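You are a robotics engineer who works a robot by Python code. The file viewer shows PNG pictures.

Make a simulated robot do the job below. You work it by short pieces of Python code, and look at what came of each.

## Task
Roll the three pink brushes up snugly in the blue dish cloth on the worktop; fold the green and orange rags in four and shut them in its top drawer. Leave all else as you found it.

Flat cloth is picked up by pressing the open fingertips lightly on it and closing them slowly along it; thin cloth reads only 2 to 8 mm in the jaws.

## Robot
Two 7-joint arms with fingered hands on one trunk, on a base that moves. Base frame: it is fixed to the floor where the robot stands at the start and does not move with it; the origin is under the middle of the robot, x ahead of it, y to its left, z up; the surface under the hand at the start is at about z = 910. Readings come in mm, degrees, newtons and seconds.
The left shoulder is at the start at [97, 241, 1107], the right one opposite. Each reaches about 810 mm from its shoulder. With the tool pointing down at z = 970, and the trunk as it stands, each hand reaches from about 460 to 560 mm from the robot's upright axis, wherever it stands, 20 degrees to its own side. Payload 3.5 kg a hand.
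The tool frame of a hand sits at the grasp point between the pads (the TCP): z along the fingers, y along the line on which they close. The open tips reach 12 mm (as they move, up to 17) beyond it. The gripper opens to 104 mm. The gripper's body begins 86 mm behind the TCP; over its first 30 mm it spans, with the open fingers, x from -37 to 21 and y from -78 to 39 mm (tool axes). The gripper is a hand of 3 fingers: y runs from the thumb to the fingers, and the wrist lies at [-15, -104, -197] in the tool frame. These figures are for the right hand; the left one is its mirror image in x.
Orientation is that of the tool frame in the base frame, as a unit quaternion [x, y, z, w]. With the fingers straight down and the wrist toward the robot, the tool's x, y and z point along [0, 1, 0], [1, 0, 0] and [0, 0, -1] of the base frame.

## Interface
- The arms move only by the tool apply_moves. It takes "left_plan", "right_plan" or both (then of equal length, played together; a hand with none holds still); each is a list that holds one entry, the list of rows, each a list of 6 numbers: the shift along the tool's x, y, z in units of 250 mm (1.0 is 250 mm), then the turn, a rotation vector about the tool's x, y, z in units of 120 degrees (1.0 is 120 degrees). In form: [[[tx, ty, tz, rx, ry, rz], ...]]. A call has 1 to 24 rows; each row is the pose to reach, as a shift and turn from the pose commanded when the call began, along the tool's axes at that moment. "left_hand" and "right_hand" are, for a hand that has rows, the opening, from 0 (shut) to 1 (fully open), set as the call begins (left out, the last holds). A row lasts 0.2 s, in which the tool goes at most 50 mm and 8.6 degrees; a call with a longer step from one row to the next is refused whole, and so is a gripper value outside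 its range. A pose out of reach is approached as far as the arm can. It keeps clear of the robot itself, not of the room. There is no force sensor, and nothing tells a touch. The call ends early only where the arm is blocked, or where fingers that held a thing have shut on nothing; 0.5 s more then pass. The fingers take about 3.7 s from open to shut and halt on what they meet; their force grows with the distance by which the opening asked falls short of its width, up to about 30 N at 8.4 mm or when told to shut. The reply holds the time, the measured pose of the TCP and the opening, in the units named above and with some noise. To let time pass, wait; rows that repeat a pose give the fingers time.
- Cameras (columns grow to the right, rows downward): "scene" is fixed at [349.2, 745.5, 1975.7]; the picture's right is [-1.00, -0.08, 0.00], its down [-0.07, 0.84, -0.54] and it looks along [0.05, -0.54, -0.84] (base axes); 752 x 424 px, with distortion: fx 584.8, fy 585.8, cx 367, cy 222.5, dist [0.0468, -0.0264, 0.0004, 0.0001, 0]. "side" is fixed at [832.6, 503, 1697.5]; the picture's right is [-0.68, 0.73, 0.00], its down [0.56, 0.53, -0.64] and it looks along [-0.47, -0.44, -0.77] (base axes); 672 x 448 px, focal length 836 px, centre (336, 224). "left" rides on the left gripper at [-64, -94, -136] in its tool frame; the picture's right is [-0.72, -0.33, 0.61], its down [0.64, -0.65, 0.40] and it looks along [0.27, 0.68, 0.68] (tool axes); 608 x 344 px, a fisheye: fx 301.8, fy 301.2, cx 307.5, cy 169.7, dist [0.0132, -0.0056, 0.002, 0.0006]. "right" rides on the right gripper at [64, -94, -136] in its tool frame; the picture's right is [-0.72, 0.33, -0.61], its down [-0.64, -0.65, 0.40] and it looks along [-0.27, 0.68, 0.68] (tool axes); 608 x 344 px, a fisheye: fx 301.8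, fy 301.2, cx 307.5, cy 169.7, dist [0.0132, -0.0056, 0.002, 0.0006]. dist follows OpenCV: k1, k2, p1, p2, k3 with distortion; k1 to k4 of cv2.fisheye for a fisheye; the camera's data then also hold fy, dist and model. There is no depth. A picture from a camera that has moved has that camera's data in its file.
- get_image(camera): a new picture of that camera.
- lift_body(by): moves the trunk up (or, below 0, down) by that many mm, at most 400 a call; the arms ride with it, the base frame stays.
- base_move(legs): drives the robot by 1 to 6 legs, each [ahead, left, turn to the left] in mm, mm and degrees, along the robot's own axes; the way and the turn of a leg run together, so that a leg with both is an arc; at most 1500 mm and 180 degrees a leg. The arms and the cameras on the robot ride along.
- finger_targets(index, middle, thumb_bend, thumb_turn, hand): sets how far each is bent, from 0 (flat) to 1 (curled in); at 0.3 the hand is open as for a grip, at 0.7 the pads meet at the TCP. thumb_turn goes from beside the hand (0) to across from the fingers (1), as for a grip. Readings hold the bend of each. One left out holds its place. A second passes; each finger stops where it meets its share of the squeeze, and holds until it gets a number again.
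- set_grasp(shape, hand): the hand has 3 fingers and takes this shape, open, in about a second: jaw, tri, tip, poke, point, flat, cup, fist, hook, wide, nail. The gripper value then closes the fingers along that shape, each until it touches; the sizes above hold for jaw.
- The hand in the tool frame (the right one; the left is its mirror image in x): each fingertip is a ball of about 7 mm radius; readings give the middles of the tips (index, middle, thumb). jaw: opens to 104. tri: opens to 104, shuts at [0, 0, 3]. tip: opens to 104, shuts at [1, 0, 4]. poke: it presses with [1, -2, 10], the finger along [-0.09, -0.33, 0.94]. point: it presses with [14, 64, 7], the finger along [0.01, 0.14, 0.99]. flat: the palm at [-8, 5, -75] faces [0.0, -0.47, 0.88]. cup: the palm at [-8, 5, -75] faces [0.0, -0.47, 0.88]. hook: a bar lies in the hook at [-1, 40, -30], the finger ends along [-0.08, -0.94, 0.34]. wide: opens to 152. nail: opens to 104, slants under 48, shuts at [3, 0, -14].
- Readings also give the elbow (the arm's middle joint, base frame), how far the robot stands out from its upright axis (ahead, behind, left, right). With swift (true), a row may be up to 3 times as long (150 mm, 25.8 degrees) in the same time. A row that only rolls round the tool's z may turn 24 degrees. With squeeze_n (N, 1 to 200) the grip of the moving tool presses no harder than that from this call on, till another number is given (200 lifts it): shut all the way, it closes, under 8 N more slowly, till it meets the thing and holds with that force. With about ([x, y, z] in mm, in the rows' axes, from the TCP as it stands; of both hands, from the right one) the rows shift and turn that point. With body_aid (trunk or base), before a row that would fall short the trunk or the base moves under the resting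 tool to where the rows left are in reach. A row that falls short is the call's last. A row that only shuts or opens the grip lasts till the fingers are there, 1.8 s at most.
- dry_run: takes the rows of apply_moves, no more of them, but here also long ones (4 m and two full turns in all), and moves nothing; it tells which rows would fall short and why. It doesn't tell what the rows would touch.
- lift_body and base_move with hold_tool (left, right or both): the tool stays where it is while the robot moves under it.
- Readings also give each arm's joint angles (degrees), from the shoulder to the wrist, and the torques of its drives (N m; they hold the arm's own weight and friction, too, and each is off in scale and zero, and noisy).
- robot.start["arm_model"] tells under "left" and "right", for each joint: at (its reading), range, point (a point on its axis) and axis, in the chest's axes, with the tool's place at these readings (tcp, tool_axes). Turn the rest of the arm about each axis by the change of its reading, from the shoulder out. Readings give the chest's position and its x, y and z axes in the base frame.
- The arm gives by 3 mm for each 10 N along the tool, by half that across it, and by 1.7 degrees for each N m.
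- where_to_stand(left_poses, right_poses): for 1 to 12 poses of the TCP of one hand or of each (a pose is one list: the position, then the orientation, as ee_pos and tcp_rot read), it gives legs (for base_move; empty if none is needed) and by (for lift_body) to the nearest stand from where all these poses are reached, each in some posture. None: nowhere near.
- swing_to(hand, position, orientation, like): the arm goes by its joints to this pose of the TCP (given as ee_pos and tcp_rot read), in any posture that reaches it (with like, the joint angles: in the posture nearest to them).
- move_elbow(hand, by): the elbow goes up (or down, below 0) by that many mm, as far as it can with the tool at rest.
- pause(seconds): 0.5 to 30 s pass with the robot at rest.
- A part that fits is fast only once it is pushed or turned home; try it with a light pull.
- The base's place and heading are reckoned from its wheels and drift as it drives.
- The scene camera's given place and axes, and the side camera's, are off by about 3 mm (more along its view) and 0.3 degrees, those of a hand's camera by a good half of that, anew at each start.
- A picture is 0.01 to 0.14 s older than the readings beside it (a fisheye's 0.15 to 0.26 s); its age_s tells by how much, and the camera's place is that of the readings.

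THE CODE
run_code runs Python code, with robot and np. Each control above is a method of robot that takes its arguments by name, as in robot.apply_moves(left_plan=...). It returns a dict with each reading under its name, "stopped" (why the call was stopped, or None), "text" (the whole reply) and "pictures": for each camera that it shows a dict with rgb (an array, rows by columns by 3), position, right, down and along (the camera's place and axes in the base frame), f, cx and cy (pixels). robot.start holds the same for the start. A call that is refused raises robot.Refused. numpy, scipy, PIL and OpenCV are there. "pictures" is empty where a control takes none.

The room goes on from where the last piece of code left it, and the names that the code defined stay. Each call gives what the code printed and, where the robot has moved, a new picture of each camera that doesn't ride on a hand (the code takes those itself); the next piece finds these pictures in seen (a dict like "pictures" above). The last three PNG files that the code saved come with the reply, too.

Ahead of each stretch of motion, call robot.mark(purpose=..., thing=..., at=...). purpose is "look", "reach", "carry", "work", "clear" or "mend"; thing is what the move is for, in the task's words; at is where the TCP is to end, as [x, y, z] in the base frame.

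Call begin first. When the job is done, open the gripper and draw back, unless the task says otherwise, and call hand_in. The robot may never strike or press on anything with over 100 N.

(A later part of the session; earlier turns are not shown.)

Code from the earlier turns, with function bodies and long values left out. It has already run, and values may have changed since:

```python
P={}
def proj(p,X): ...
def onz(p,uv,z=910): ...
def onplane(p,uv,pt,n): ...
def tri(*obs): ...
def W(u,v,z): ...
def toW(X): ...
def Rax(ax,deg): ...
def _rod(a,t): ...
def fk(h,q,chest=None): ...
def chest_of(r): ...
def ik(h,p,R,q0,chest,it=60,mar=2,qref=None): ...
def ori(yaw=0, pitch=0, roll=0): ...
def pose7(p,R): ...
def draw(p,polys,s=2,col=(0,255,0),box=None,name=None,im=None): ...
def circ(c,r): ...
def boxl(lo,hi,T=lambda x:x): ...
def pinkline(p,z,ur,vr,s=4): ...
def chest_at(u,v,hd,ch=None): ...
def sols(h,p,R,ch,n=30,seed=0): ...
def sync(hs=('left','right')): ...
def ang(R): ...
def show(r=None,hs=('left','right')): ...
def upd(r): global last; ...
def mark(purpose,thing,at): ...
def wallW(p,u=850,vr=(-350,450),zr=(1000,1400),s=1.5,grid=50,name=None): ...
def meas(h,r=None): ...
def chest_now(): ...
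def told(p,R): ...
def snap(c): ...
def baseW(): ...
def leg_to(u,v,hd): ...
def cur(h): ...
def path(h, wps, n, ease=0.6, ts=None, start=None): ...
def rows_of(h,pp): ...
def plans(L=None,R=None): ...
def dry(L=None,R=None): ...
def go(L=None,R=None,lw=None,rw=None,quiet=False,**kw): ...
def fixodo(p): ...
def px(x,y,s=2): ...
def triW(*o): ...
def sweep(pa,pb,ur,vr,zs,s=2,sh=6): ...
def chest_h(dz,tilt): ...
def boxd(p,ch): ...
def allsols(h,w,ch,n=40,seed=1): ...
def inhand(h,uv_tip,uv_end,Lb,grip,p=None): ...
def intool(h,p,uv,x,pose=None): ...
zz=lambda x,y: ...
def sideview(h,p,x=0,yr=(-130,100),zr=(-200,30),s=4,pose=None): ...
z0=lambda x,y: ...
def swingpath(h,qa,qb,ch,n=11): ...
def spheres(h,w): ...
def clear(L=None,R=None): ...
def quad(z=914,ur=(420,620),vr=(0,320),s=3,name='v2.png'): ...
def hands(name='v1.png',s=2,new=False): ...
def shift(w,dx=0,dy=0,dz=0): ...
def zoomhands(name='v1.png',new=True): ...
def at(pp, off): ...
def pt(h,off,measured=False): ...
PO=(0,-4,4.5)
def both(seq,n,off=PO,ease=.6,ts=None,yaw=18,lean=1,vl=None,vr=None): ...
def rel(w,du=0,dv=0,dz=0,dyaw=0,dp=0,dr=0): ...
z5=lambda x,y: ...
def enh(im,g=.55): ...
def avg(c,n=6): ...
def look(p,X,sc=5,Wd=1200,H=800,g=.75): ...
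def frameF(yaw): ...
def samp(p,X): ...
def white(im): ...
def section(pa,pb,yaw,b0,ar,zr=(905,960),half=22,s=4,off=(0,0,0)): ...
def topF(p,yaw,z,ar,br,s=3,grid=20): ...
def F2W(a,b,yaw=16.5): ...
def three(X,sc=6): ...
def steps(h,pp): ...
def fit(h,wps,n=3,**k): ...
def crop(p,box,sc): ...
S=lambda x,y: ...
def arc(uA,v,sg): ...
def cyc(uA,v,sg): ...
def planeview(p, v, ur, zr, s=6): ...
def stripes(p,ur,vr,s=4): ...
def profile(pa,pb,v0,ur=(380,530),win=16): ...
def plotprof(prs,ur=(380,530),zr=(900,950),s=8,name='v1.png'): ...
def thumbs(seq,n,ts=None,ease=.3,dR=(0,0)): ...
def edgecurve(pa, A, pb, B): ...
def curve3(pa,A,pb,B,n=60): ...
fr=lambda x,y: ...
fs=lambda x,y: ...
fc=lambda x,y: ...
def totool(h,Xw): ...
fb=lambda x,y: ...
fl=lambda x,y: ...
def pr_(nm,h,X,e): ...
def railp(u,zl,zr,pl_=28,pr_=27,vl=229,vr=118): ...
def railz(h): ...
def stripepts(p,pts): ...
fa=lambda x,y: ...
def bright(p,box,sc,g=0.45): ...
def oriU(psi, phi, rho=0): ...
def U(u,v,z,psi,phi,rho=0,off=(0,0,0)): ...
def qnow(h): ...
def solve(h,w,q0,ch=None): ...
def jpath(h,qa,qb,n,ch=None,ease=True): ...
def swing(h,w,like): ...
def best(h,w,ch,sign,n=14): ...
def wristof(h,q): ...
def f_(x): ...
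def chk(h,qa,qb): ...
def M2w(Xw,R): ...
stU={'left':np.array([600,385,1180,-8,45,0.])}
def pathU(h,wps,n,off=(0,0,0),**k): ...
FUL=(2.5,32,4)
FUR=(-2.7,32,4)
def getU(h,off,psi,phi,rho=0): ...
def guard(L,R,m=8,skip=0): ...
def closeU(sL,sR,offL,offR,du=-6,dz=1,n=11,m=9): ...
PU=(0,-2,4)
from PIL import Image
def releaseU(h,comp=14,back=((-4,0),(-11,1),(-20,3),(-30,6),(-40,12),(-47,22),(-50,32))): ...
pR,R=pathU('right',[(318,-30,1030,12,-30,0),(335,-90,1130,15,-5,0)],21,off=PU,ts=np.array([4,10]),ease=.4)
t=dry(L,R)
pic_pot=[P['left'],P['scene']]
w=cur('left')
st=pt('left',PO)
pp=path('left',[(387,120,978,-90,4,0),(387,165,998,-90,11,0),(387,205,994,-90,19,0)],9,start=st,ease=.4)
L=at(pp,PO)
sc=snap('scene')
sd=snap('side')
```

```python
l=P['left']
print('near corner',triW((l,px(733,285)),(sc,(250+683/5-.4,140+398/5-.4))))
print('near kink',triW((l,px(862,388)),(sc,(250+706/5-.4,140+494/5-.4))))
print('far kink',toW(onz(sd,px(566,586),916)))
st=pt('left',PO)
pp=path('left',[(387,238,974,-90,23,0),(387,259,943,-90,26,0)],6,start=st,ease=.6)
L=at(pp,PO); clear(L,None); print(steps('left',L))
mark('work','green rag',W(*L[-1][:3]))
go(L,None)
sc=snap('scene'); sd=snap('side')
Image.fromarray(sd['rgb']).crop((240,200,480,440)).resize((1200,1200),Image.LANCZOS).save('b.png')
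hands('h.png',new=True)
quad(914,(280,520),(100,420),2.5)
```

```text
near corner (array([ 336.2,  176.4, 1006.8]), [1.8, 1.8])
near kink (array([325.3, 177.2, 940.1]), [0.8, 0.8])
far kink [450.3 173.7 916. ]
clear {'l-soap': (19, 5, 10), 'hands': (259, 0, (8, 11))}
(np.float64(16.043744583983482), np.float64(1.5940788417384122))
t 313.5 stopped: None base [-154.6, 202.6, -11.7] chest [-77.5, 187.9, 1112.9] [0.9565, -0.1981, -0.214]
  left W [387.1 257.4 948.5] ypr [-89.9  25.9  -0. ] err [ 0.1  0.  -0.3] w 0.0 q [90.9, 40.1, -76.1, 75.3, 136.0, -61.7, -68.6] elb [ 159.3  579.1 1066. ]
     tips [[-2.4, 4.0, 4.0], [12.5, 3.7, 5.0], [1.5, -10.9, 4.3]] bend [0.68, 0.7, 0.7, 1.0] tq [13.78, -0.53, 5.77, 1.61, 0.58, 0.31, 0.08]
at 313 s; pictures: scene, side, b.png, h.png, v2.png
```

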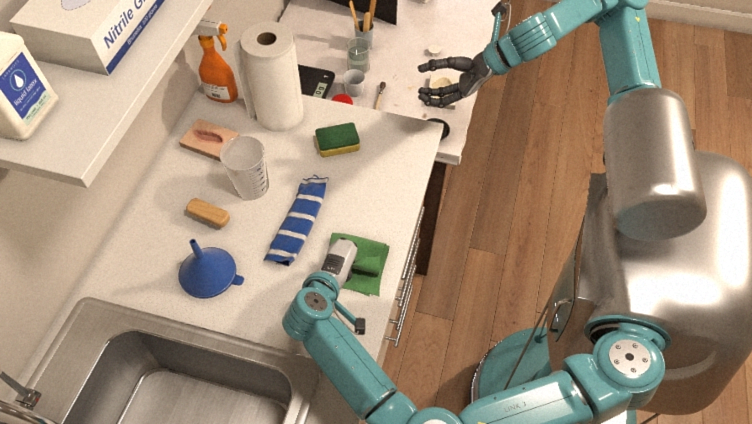

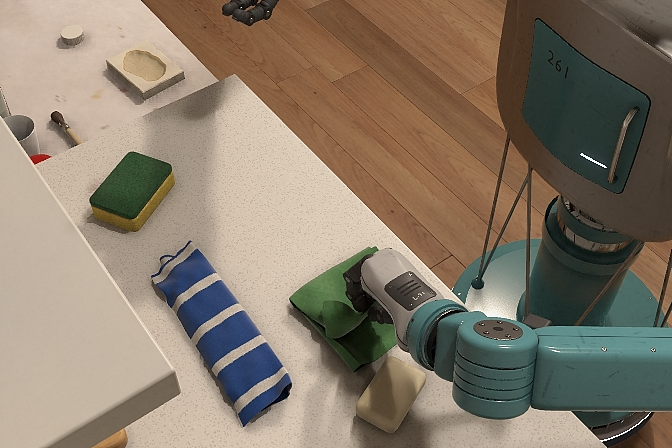

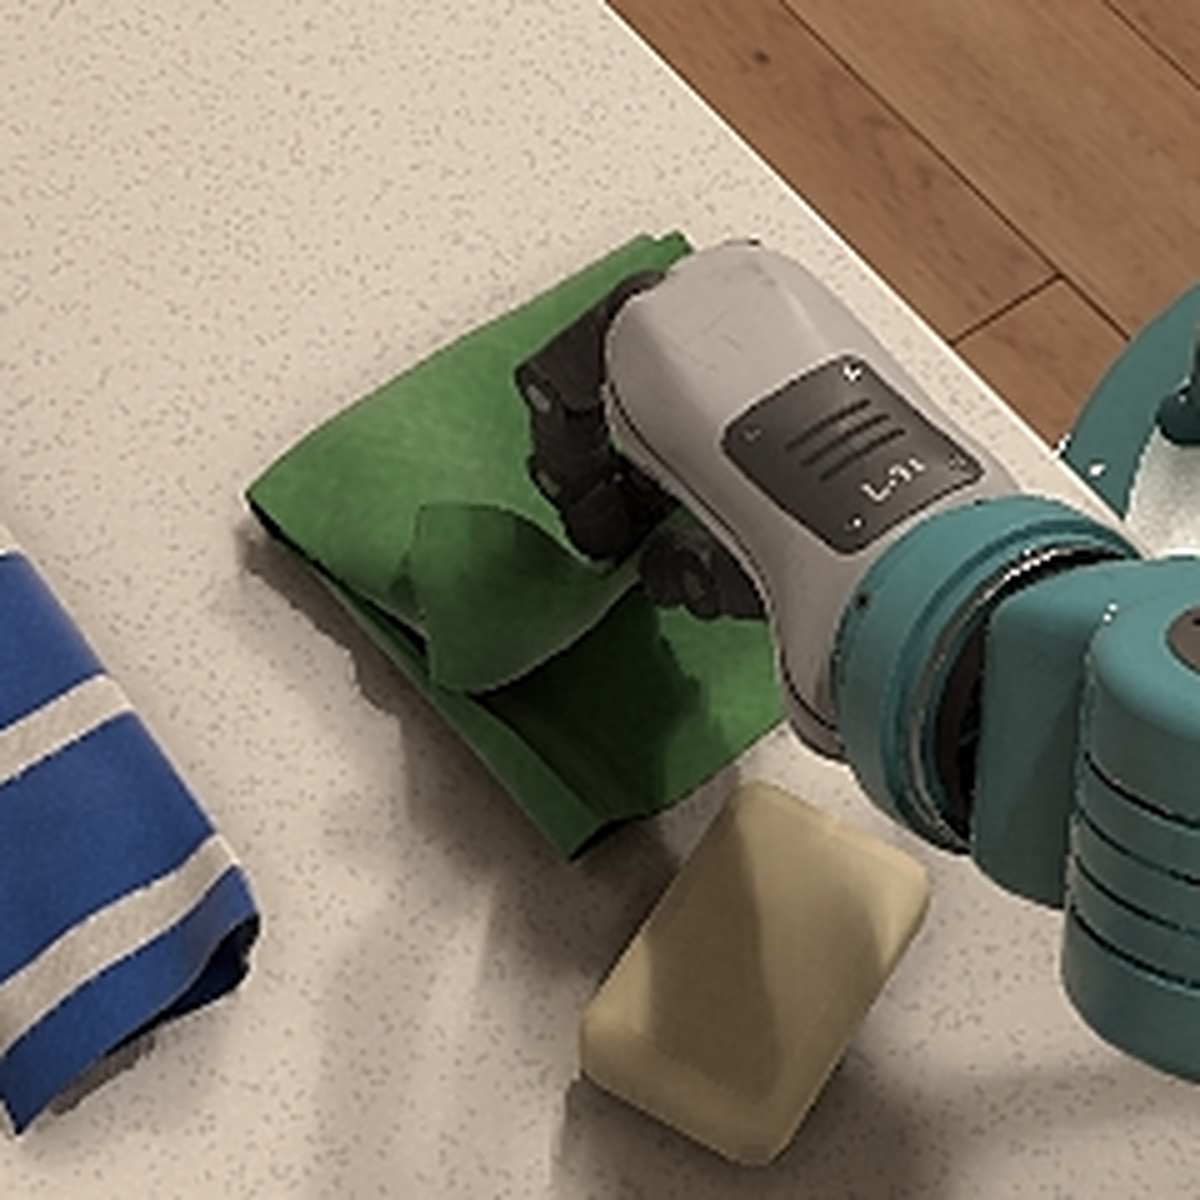

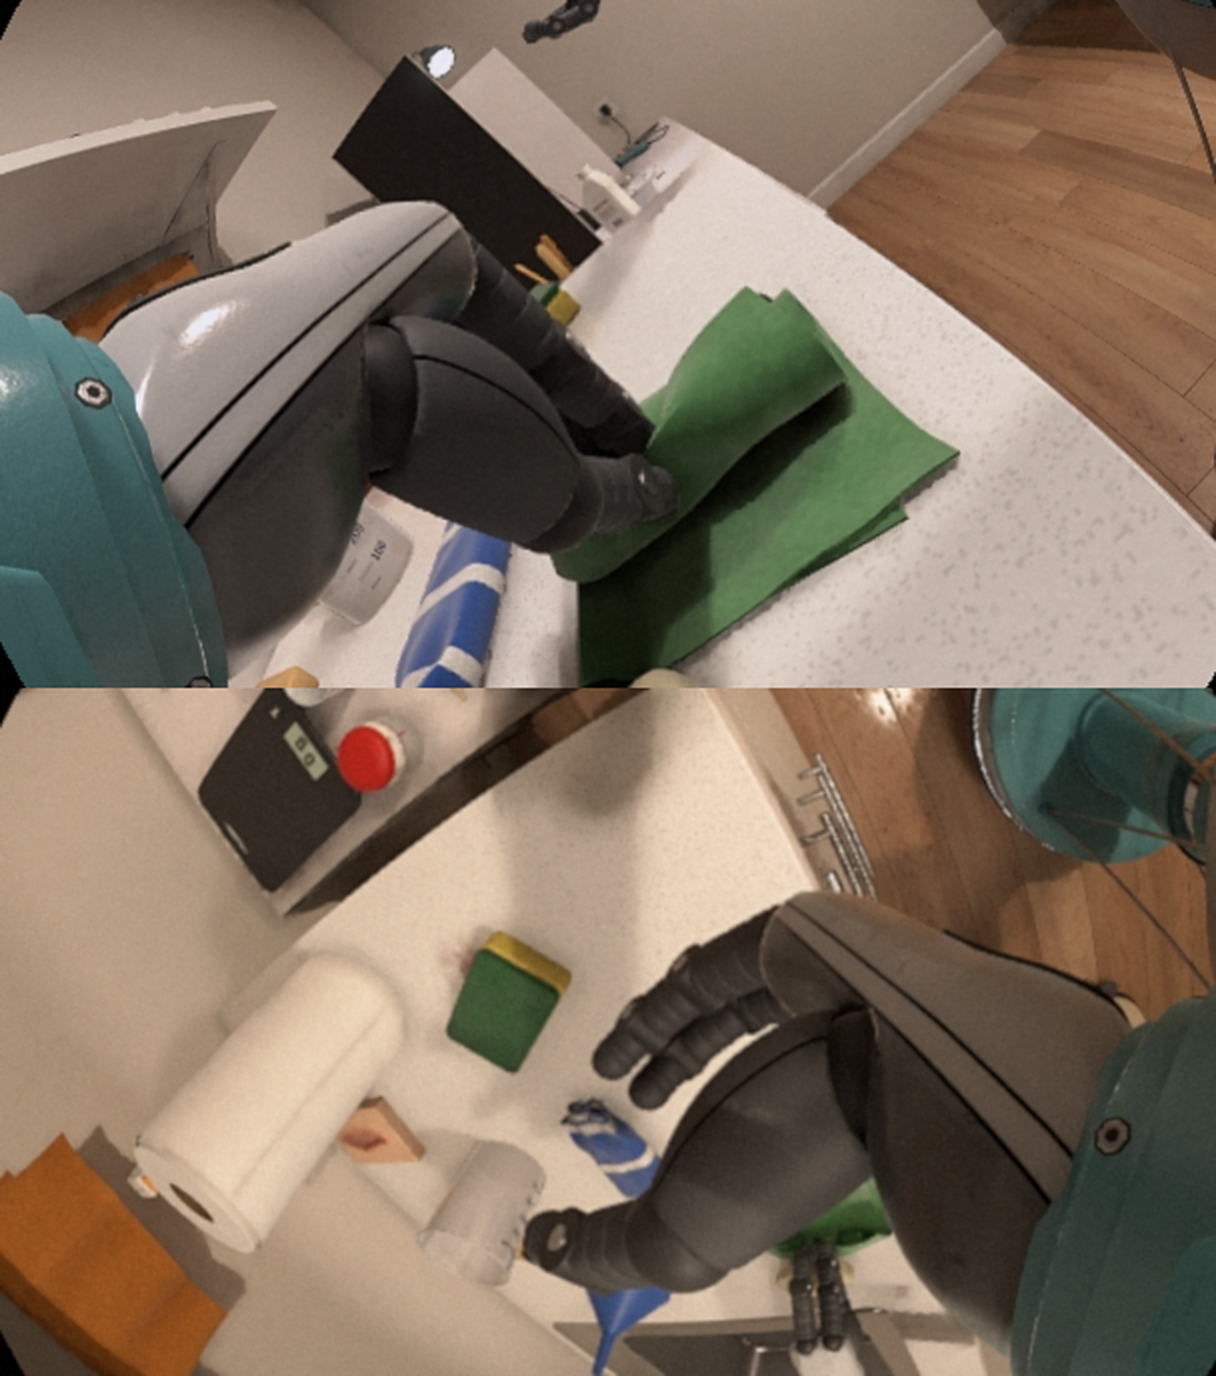

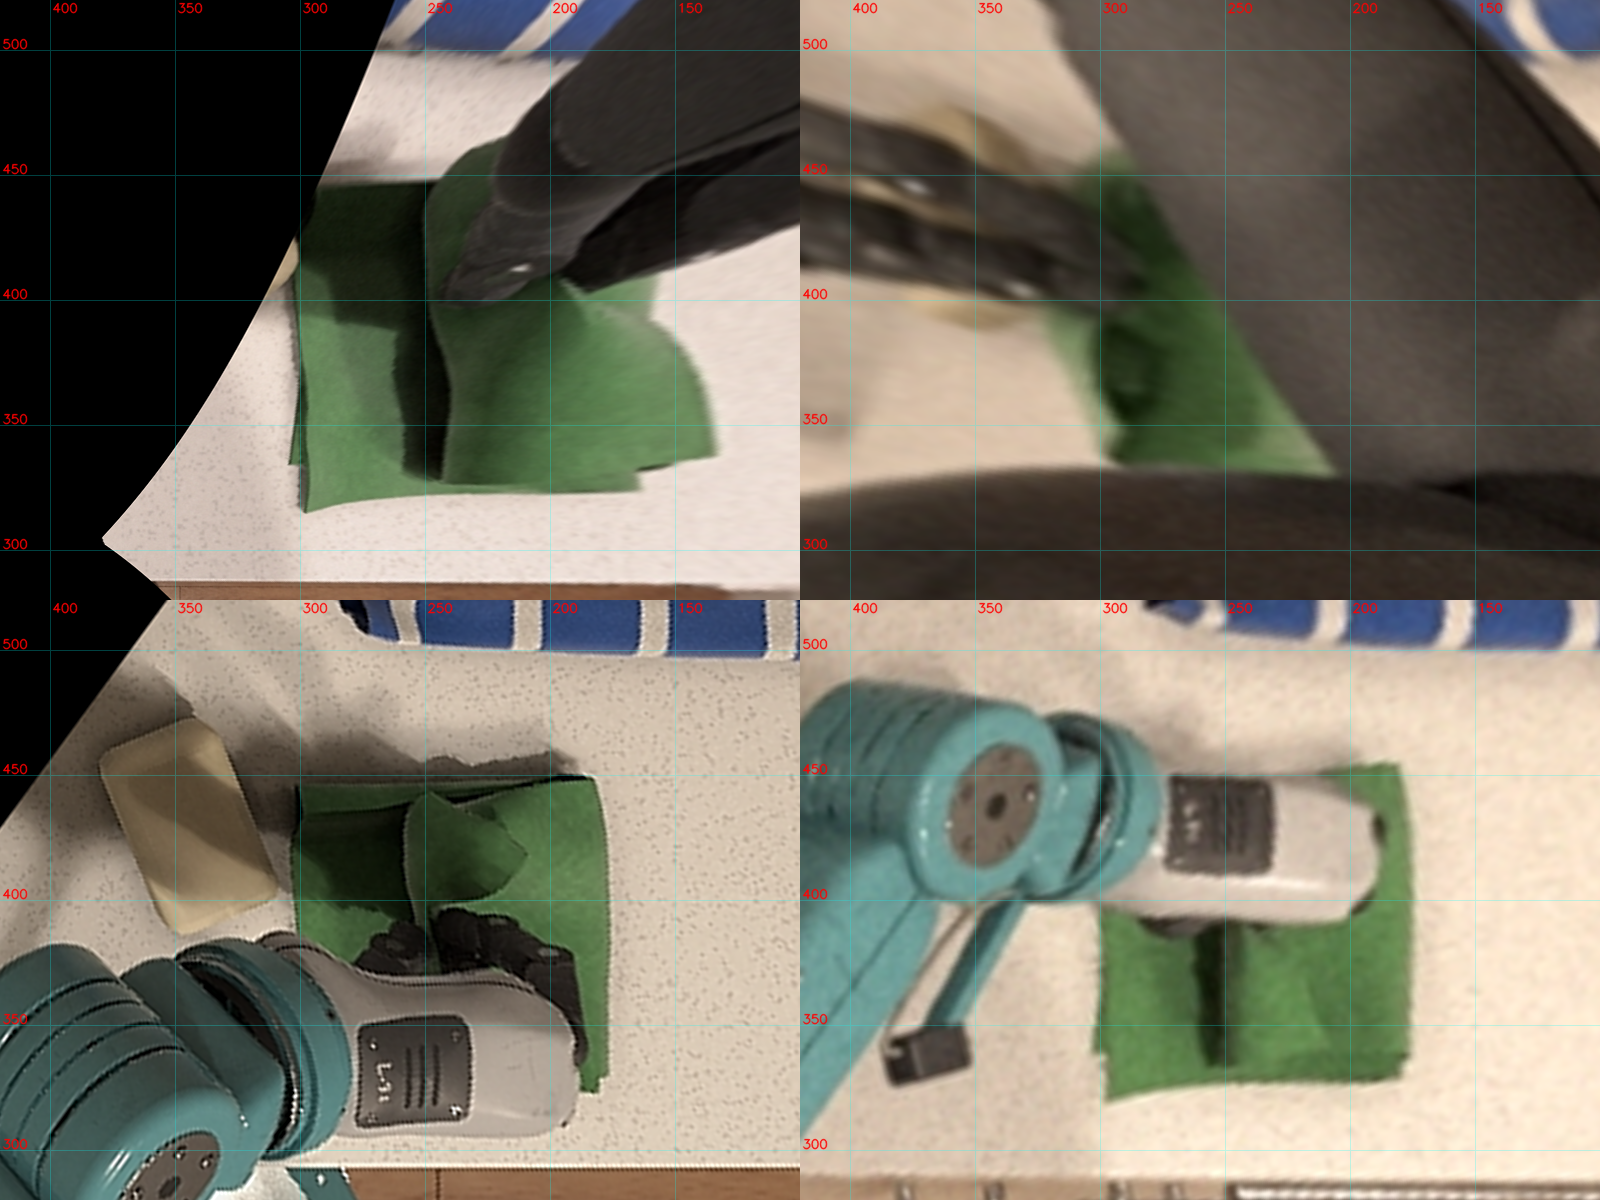

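```python
w=cur('left')
L=[shift(w,0,-d,0) for d in (1.5,4.5,8,11)]
L+=[rel(L[-1],dv=dv,dz=dz,dp=dp) for dv,dz,dp in [(6,1,-1),(15,4,-3),(25,10,-5),(33,20,-7),(38,35,-9),(40,55,-11),(40,70,-12)]]
L=np.array(L); clear(L,None)
for w_ in L: print(shift(w_,0,-17.5,3.3)[:3].round(),shift(w_,0,-35,-38)[:3].round(),shift(w_,0,17,4)[:3].round())
mark('clear','green rag',W(*L[-1][:3]))
go(L,None,lw=20)
sc=snap('scene'); sd=snap('side')
Image.fromarray(sd['rgb']).crop((240,200,480,440)).resize((1200,1200),Image.LANCZOS).save('b.png')
hands('h.png',new=True)
quad(914,(280,520),(100,420),2.5)
```

```text
clear {'l-soap': (5, 5, 10), 'hands': (322, 0, (8, 11))}
[387. 273. 938.] [387. 307. 967.] [387. 242. 952.]
[387. 276. 936.] [387. 310. 966.] [387. 244. 951.]
[387. 279. 935.] [387. 313. 964.] [387. 248. 949.]
[387. 282. 933.] [387. 315. 963.] [387. 250. 948.]
[387. 288. 935.] [387. 321. 965.] [387. 256. 949.]
[387. 297. 938.] [387. 329. 969.] [387. 265. 951.]
[387. 307. 945.] [387. 339. 977.] [387. 275. 956.]
[387. 316. 955.] [387. 346. 989.] [387. 283. 966.]
[387. 321. 971.] [ 387.  350. 1005.] [387. 288. 980.]
[387. 323. 991.] [ 387.  351. 1027.] [ 387.  290. 1000.]
[ 387.  323. 1007.] [ 387.  350. 1042.] [ 387.  290. 1014.]
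t 316.1 stopped: None base [-154.6, 202.6, -11.7] chest [-77.7, 187.9, 1113.0] [0.9566, -0.1981, -0.2138]
  left W [ 387.1  307.1 1014.1] ypr [-89.7  14.1   0.1] err [ 0.1 -0.2  0.1] w 18.3 q [105.3, 41.7, -80.9, 73.3, 132.0, -73.1, -59.6] elb [ 158.  586. 1126.]
     tips [[-6.2, 16.9, 3.9], [10.8, 16.8, 4.1], [-0.2, -17.6, 3.0]] bend [0.62, 0.63, 0.64, 1.0] tq [13.46, -1.31, 5.82, 0.7, 0.57, 0.36, 0.04]
at 316 s; pictures: scene, side, b.png, h.png, v2.png
```

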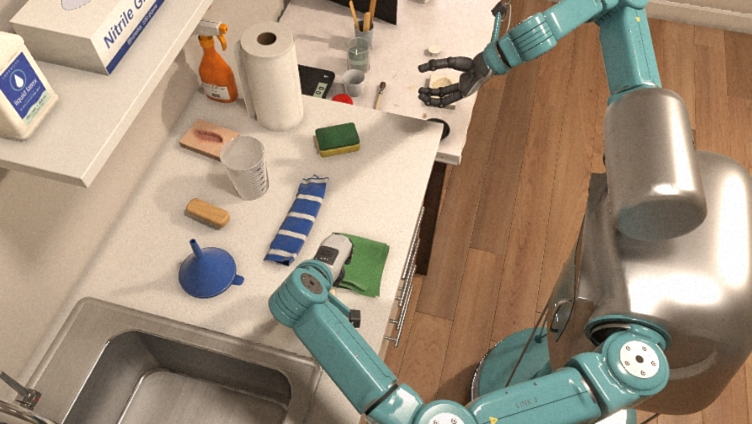

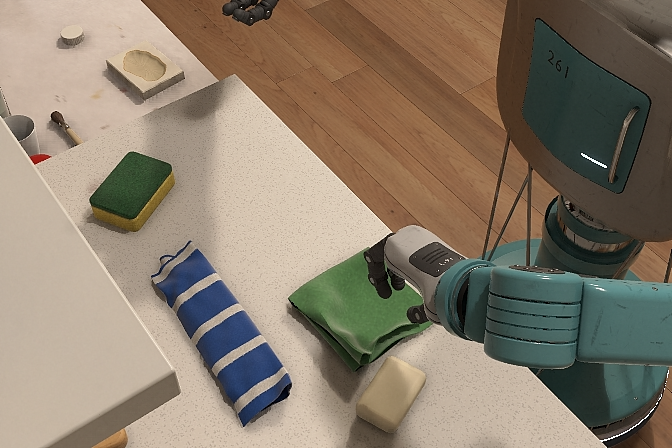

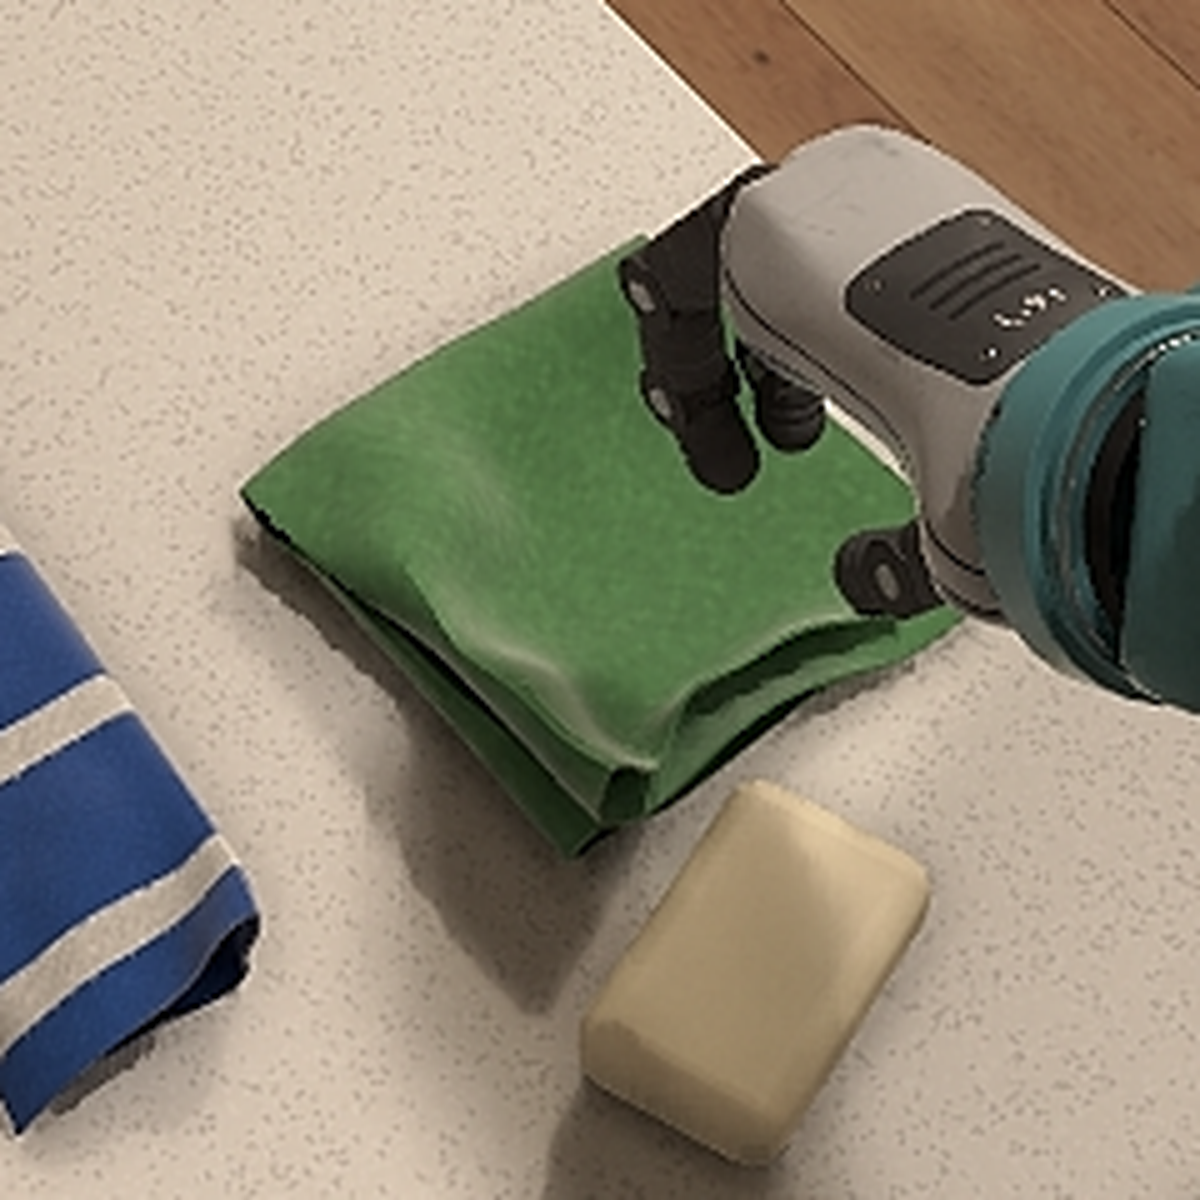

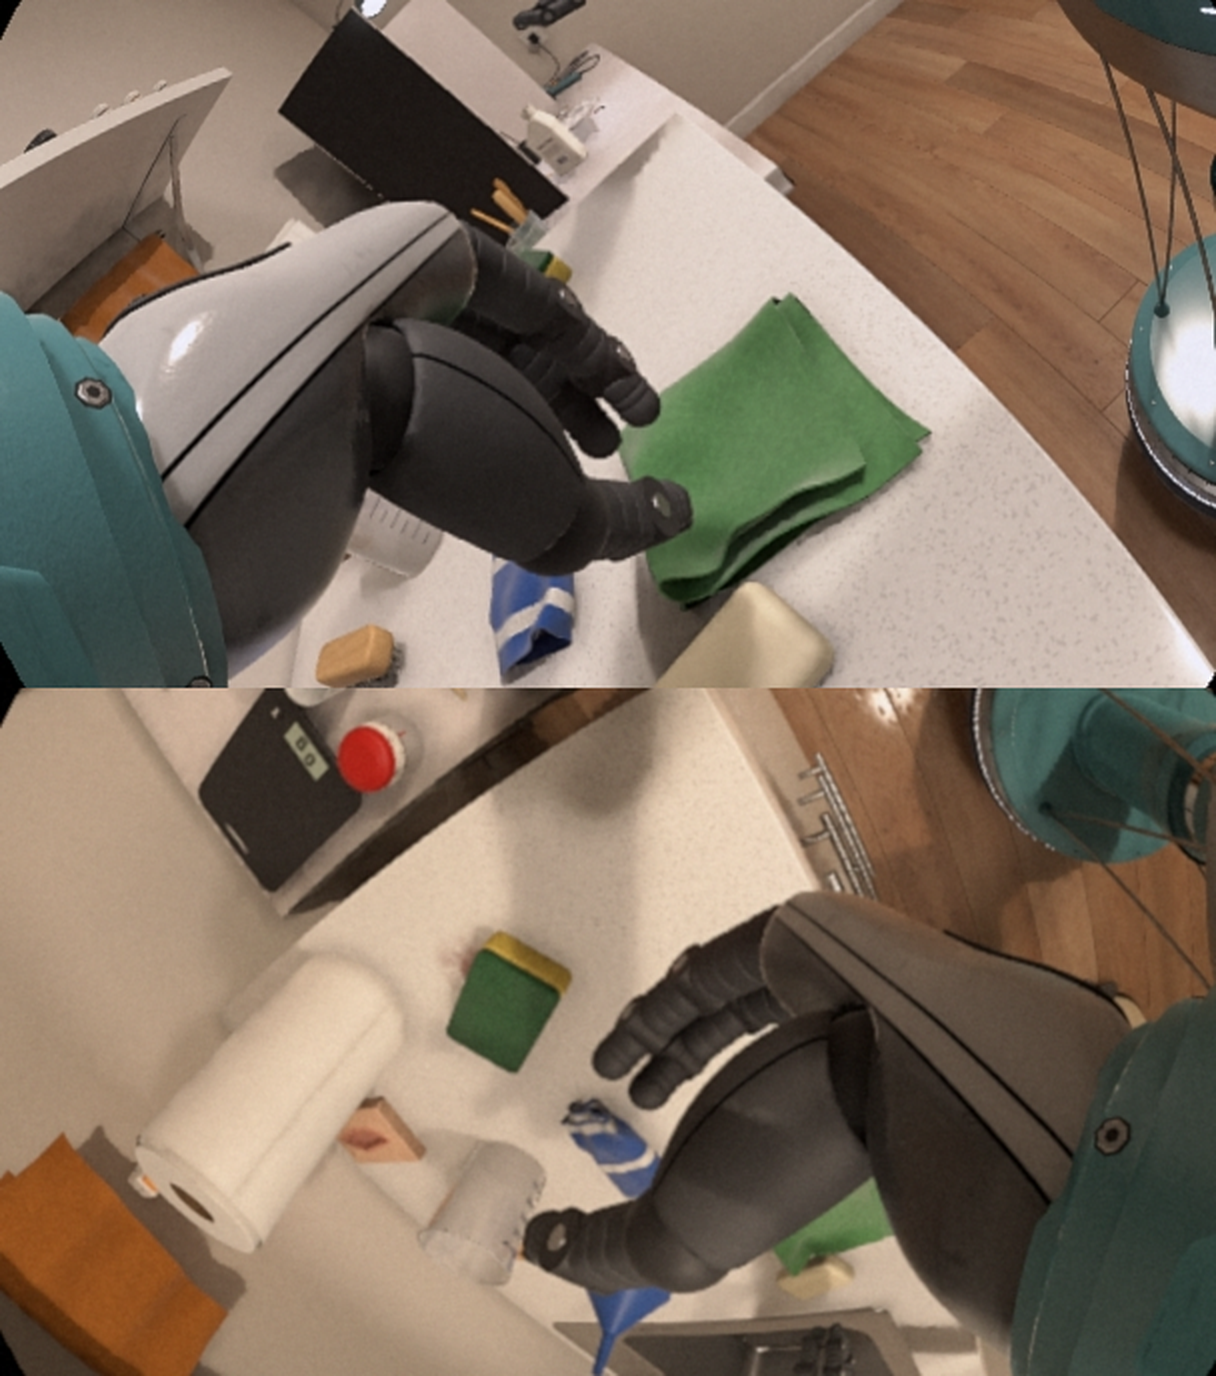

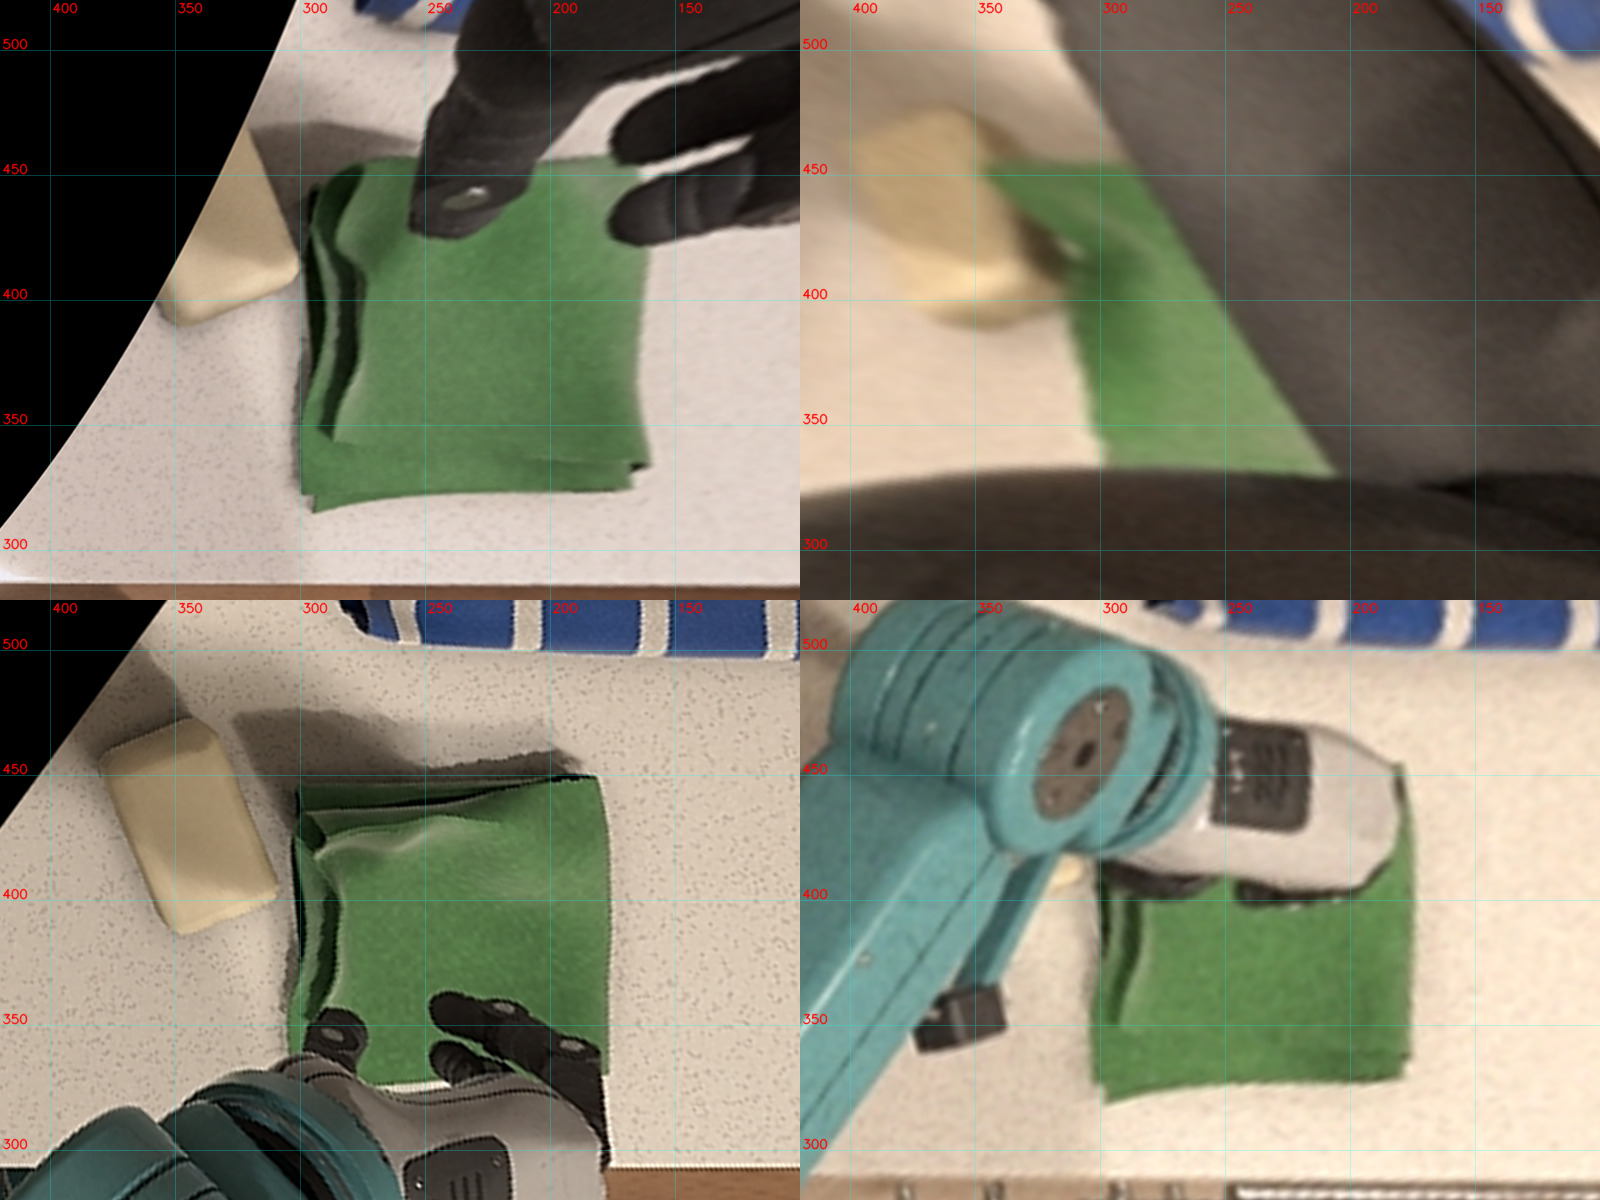

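```python
l=P['left']; l0=pic_pot[0]
print('panel bottom front',triW((l0,px(450,132)),(l,px(567,204)),(sc,px(793,50))))
print('panel top back',triW((l0,px(70,62)),(l,px(279,110))))
X=triW((l0,px(450,132)),(l,px(567,204)),(sc,px(793,50)))[0]
print('panel top front',toW(onplane(l,px(352,9),W(*X),W(0,1,0))))
print('brush tips',triW((l0,px(322,168)),(l,px(473,211)),(sc,px(703,2))), triW((l0,px(350,143)),(l,px(494,194)),(sc,px(737,27))))
r=avg('right',4)
wallW(r,830,(-320,120),(1050,1350),3)
Image.fromarray(np.array(wallW(r,830,(-320,120),(1050,1350),3))).save('a.png')
Image.fromarray(r['rgb']).crop((0,180,200,344)).resize((1200,984),Image.LANCZOS).save('b.png')
print(toW(r['position']))
```

```text
panel bottom front (array([ 530.4, -700.1,  758.5]), [4.8, 7.9, 3.1])
panel top back (array([ 780.2, -744.5, 1318. ]), [5.0, 5.0])
panel top front [ 524.  -700.1 1320.6]
brush tips (array([ 635.8, -578.2,  910. ]), [2.8, 2.6, 0.3]) (array([ 574.3, -537.8,  911.3]), [3.7, 4.0, 0.4])
[ 225.3 -186.  1233.6]
at 316 s; pictures: a.png, b.png
```

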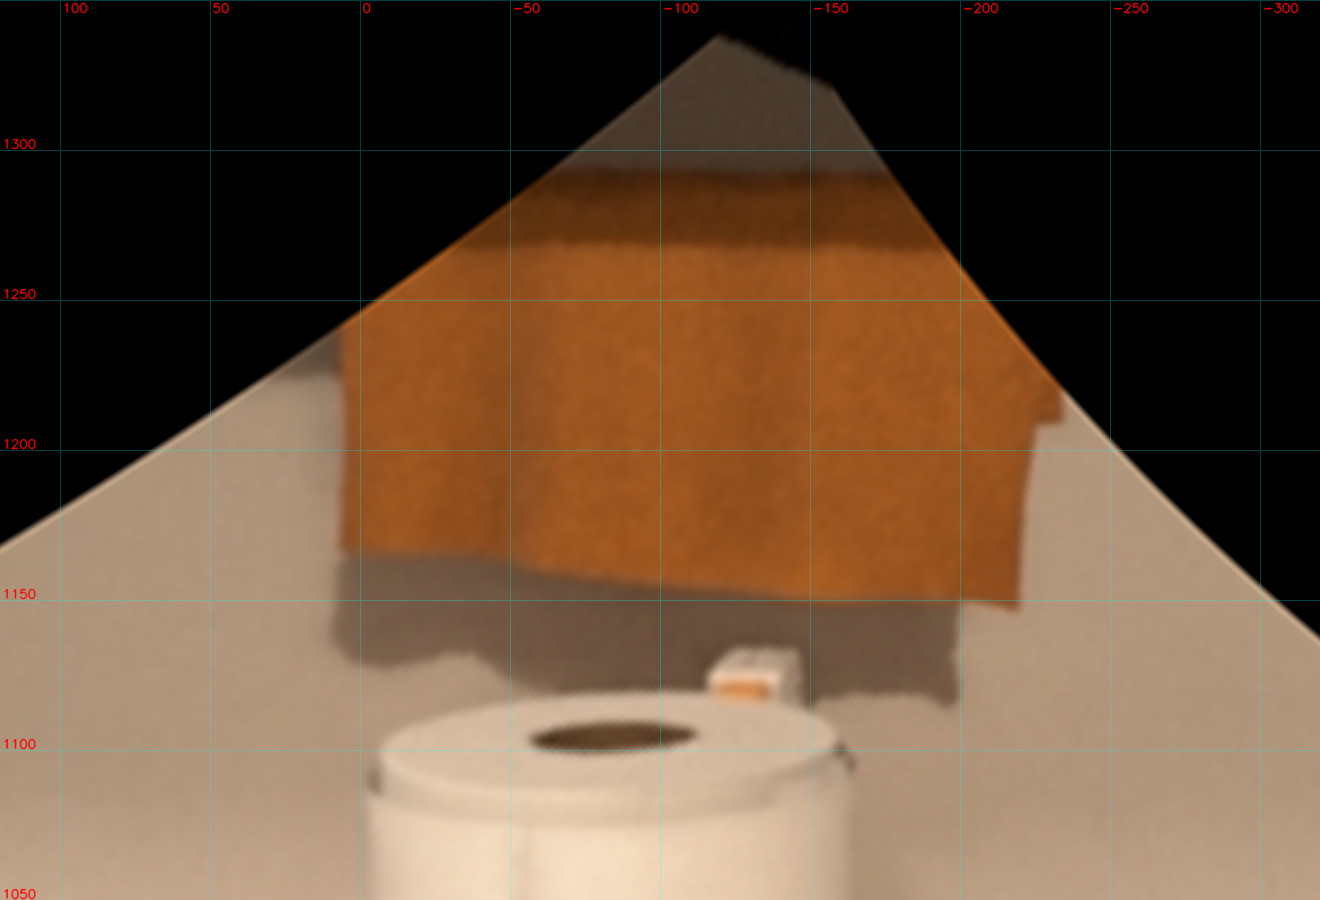

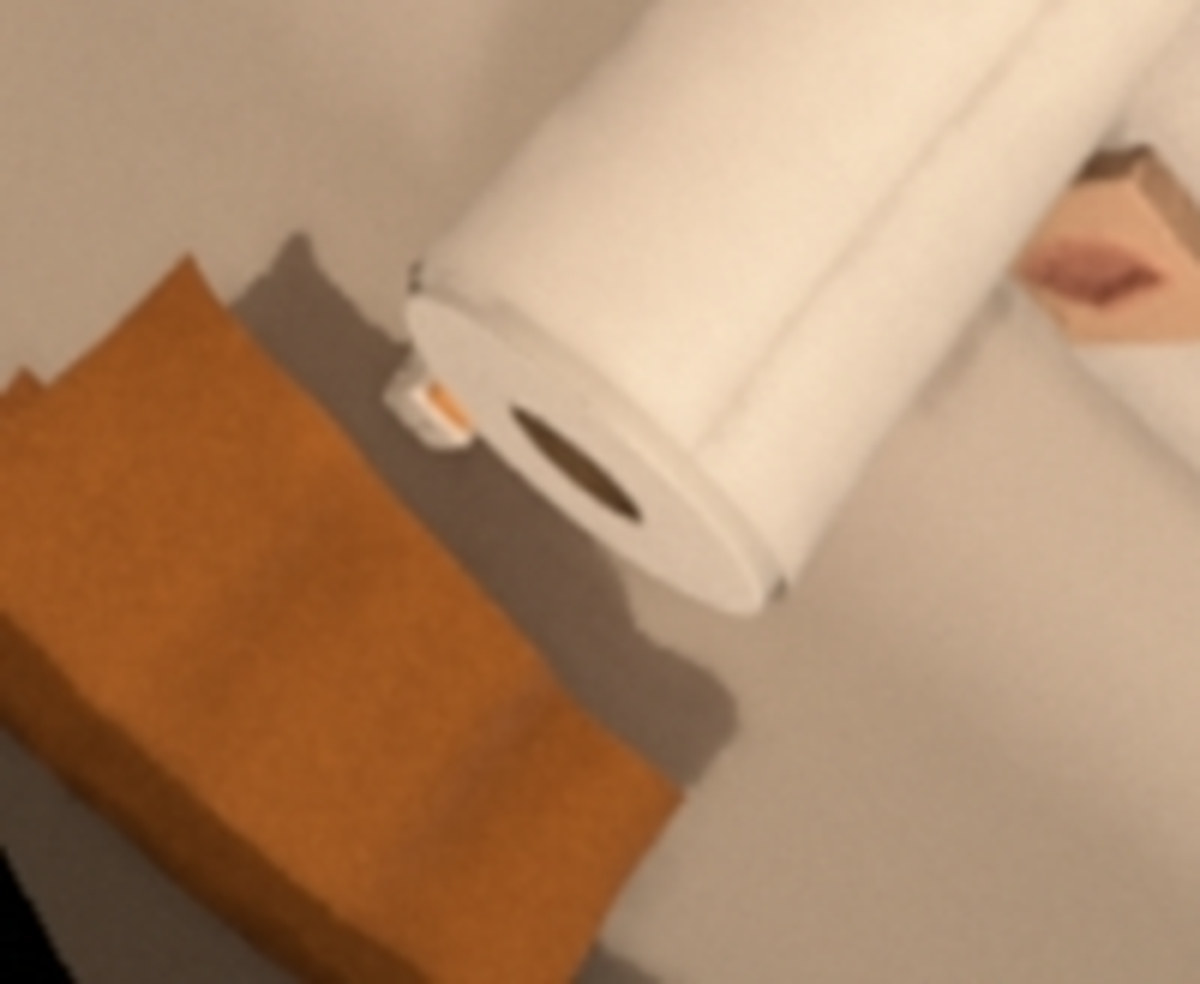

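```python
print('table leg',toW(onz(sc,(427,275),0)),'table corner',toW(onz(sc,(461,157),758)))
print(FUL,FUR,baseW())
bu,bv=0,-85
ch=chest_at(bu,bv,0)
qs={}
for h,v,psi,hem,FU,q0 in (('left',-10,-17,1165,FUL,[132,31,-96,96,41,-57,-104]),('right',-203,17,1149,FUR,[142,25,-110,94,45,-51,-94])):
    q=q0; rows=[]
    for p_,o in [((650,v-np.tan(np.radians(psi))*150,1200,psi,35),FU),((780,v-np.tan(np.radians(psi))*50,hem-14,psi,45),FU),((847,v,hem-12,psi,45),FU),((834,v,hem+18,psi,45),FU),((770,v,1255,psi,36),PU),((690,v+30,1305,psi,28),PU),((600,v+60,1385,psi,28),PU)]:
        w=U(*p_,off=o); q,e=solve(h,w,q,ch); print(h,np.round(p_),np.round(q),np.round(e,1)); rows.append(w)
    qs[h]=np.array(rows)
clear(qs['left'],qs['right'])
for k in range(7): clear(qs['left'][k:k+1],qs['right'][k:k+1])
```

```text
table leg [ 264.8 -266.5    0. ] table corner [ 230.5 -228.9  758. ]
(2.5, 32, 4) (-2.7, 32, 4) [-192.3  163.    -0.9]
left [ 650.   36. 1200.  -17.   35.] [124.  47. -97. 121.  20. -57. -91.] 0.0
left [ 780.    5. 1151.  -17.   45.] [105.  30. -95.  87. -13. -42. -76.] 0.0
left [ 847  -10 1153  -17   45] [104.  18. -93.  61. -18. -28. -72.] 0.0
left [ 834  -10 1183  -17   45] [108.  20. -95.  66. -10. -31. -76.] 0.0
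left [ 770  -10 1255  -17   36] [ 125.   23. -104.   80.   22.  -37.  -90.] 0.0
left [ 690   20 1305  -17   28] [ 143.   33. -108.   97.   49.  -43. -103.] 0.0
left [ 600   50 1385  -17   28] [ 159.   41. -106.  106.   68.  -50. -113.] 0.0
right [ 650. -249. 1200.   17.   35.] [ 138.   52. -113.  123.   18.  -48.  -83.] 0.0
right [ 780. -218. 1135.   17.   45.] [ 111.   35. -106.   89.  -19.  -40.  -63.] 0.0
right [ 847 -203 1137   17   45] [ 107.   23. -102.   64.  -25.  -28.  -57.] 0.0
right [ 834 -203 1167   17   45] [ 112.   25. -105.   70.  -17.  -30.  -61.] 0.0
right [ 770 -203 1255   17   36] [ 134.   27. -118.   83.   18.  -30.  -77.] 0.0
right [ 690 -173 1305   17   28] [ 156.   25. -126.   96.   49.  -34.  -87.] 0.0
right [ 600 -143 1385   17   28] [ 168.   25. -117.  101.   69.  -44.  -99.] 0.0
clear {'l-cup': (30, 2, 2), 'l-paper': (39, 4, 5), 'l-shelf': (28, 5, 10), 'r-paper': (32, 3, 4), 'r-shelf': (28, 5, 10), 'hands': (150, 4, (9, 9))}
clear {'hands': (258, 0, (9, 9))}
clear {'r-paper': (40, 0, 5), 'hands': (196, 0, (9, 9))}
clear {'l-cup': (30, 0, 2), 'l-paper': (39, 0, 3), 'r-paper': (33, 0, 3), 'hands': (166, 0, (9, 9))}
clear {'l-paper': (39, 0, 4), 'r-paper': (32, 0, 4), 'hands': (166, 0, (9, 9))}
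clear {'l-paper': (39, 0, 5), 'r-paper': (33, 0, 5), 'hands': (150, 0, (9, 9))}
clear {'l-shelf': (28, 0, 10), 'r-shelf': (28, 0, 10), 'hands': (153, 0, (9, 9))}
clear {'hands': (153, 0, (9, 9))}
at 316 s; pictures: none, as the robot has not moved
```

```python
b=baseW(); du,dv=bu-b[0],bv-b[1]
wL=U(650-du,36-dv,1195,-17,35,off=FUL); wR=U(650-du,-249-dv,1195,17,35,off=FUR)
qL,e=solve('left',wL,[124,47,-97,121,20,-57,-91]); qR,e2=solve('right',wR,[138,52,-113,123,18,-48,-83])
print(np.round(qnow('left')),np.round(qL),e,np.round(qR),e2)
for n_ in (22,24):
    L=jpath('left',qnow('left'),qL,n_); print(n_,steps('left',L))
print(L[::2].round())
stU['right']=getU('right',FUR,15,-5)
pR,R=pathU('right',[(650-du,-249-dv,1195,17,35,0)],24,off=FUR,ease=.5)
clear(L,R)
clear(np.array([rel(wL,du*t,dv*t) for t in np.linspace(0,1,15)]),np.array([rel(wR,du*t,dv*t) for t in np.linspace(0,1,15)]))
```

```text
[105.  42. -81.  73. 132. -73. -60.] [123.  48. -97. 123.  18. -58. -91.] 0.0006015812155925687 [ 136.   51. -113.  122.   16.  -48.  -82.] 0.0006406532968733699
22 (np.float64(22.33751468994457), np.float64(9.196507485940565))
24 (np.float64(20.4694451762942), np.float64(8.432737971185865))
[[ 390.  310. 1009.  -91.   12.    3.]
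 [ 397.  320.  999.  -94.    5.    9.]
 [ 409.  332.  992.  -97.   -3.   16.]
 [ 425.  347.  991.  -99.  -13.   25.]
 [ 444.  361. 1000. -101.  -24.   35.]
 [ 463.  370. 1020. -100.  -36.   46.]
 [ 478.  372. 1051.  -96.  -48.   61.]
 [ 485.  365. 1088.  -86.  -58.   81.]
 [ 484.  352. 1126.  -67.  -64.  108.]
 [ 475.  334. 1161.  -45.  -65.  138.]
 [ 460.  315. 1190.  -29.  -61.  161.]
 [ 445.  299. 1211.  -20.  -57.  175.]]
clear {'l-soap': (37, 6, 11), 'hands': (259, 23, (9, 9))}
clear {'hands': (259, 14, (9, 9))}
at 316 s; pictures: none, as the robot has not moved
```

```python
L=jpath('left',qnow('left'),qL,24)
s_=np.linspace(0,1,25)[1:]; s_=.5*s_+.25*(1-np.cos(np.pi*s_))
L[:,:3]=cur('left')[:3]+s_[:,None]*(L[-1,:3]-cur('left')[:3])
q=qnow('left')
for w in L: q,e=solve('left',w,q)
print(np.round(q),e,steps('left',L),steps('right',R)); guard(L,R); t=dry(L,R); assert 'every row' in t['text']
mark('reach','orange rag',W(834,-10,1183))
go(L,R,lw=50,rw=50)
print(np.round(qnow('left')))
assert qnow('left')[5]<0
leg=leg_to(bu,bv,0); print(leg)
upd(robot.base_move(legs=[leg])); sync(); show(); print(baseW())
sc=snap('scene'); sd=snap('side')
hands('h.png',new=True)
```

```text
[ 133.   46. -108.  123.   17.  -56.  -83.] 0.002331442550766569 (np.float64(11.31442292286822), np.float64(8.432737971185865)) (np.float64(8.637412146274132), np.float64(2.1412665209284114))
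clear {'hands': (257, 15, (5, 5))}
DRY: every row is in reach
left fingertips at the last pose, as now bent (base frame): [[504.0, 211.0, 1207.0], [496.0, 196.0, 1207.0], [482.0, 215.0, 1235.0]]
right fingertips at the last pose, as now bent (base frame): [[455.0, -89.0, 1195.0], [453.0, -72.0, 1195.0], [416.0, -87.0, 1247.0]]
t 321.2 stopped: None base [-154.5, 202.6, -11.7] chest [-77.0, 187.9, 1112.0] [0.9563, -0.198, -0.215]
  left W [ 437.9  293.3 1218.1] ypr [-17.  -55.1 180. ] err [ 0.2  0.6 -0.8] w 48.0 q [131.6, 46.9, -106.7, 123.0, 17.7, -56.0, -84.0] elb [ 117.   608.7 1211. ]
     tips [[-5.6, 32.1, 4.3], [11.1, 31.5, 3.4], [0.7, -32.6, 2.7]] bend [0.51, 0.51, 0.52, 1.0] tq [11.03, -2.81, 5.78, -1.32, -0.9, -0.18, -0.11]
  right W [ 438.9   -9.7 1218.3] ypr [ 16.7 -55.2 179.8] err [ 1.2  0.1 -0.6] w 48.6 q [127.5, 52.9, -102.3, 122.2, 18.6, -49.6, -90.4] elb [  88.4 -297.7 1189. ]
     tips [[6.6, 32.2, 4.0], [-11.4, 32.3, 3.7], [0.0, -33.1, 3.1]] bend [0.51, 0.51, 0.53, 1.0] tq [10.95, -1.2, 6.37, -0.74, -0.74, 0.08, -0.04]
[ 132.   47. -107.  123.   18.  -56.  -84.]
[194.2, -246.5, 0.9]
t 323.7 stopped: None base [-9.3, -76.3, -11.0] chest [68.7, -90.3, 1112.1] [0.9585, -0.1876, -0.2148]
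  left W [ 631.6   53.  1218.3] ypr [-16.7 -55.1 179.7] err [0. 0. 0.] w 48.0 q [131.6, 46.8, -106.7, 123.0, 17.8, -56.0, -83.9] elb [ 308.   365.2 1211. ]
     tips [[-5.6, 32.1, 4.3], [11.1, 31.5, 3.4], [0.7, -32.6, 2.7]] bend [0.51, 0.51, 0.52, 1.0] tq [11.31, -3.68, 5.94, -1.83, -0.81, -0.23, -0.07]
  right W [ 635.8 -249.8 1218.5] ypr [ 17.4 -55.2 179.8] err [0. 0. 0.] w 48.6 q [127.5, 53.0, -102.3, 122.2, 18.7, -49.6, -90.5] elb [ 289.6 -541.3 1189. ]
     tips [[6.6, 32.2, 4.0], [-11.4, 32.3, 3.7], [0.0, -33.1, 3.1]] bend [0.51, 0.51, 0.53, 1.0] tq [11.12, -2.09, 6.16, -0.73, -0.67, 0.03, -0.02]
[  2.7 -83.7  -0.2]
at 324 s; pictures: scene, side, h.png
```

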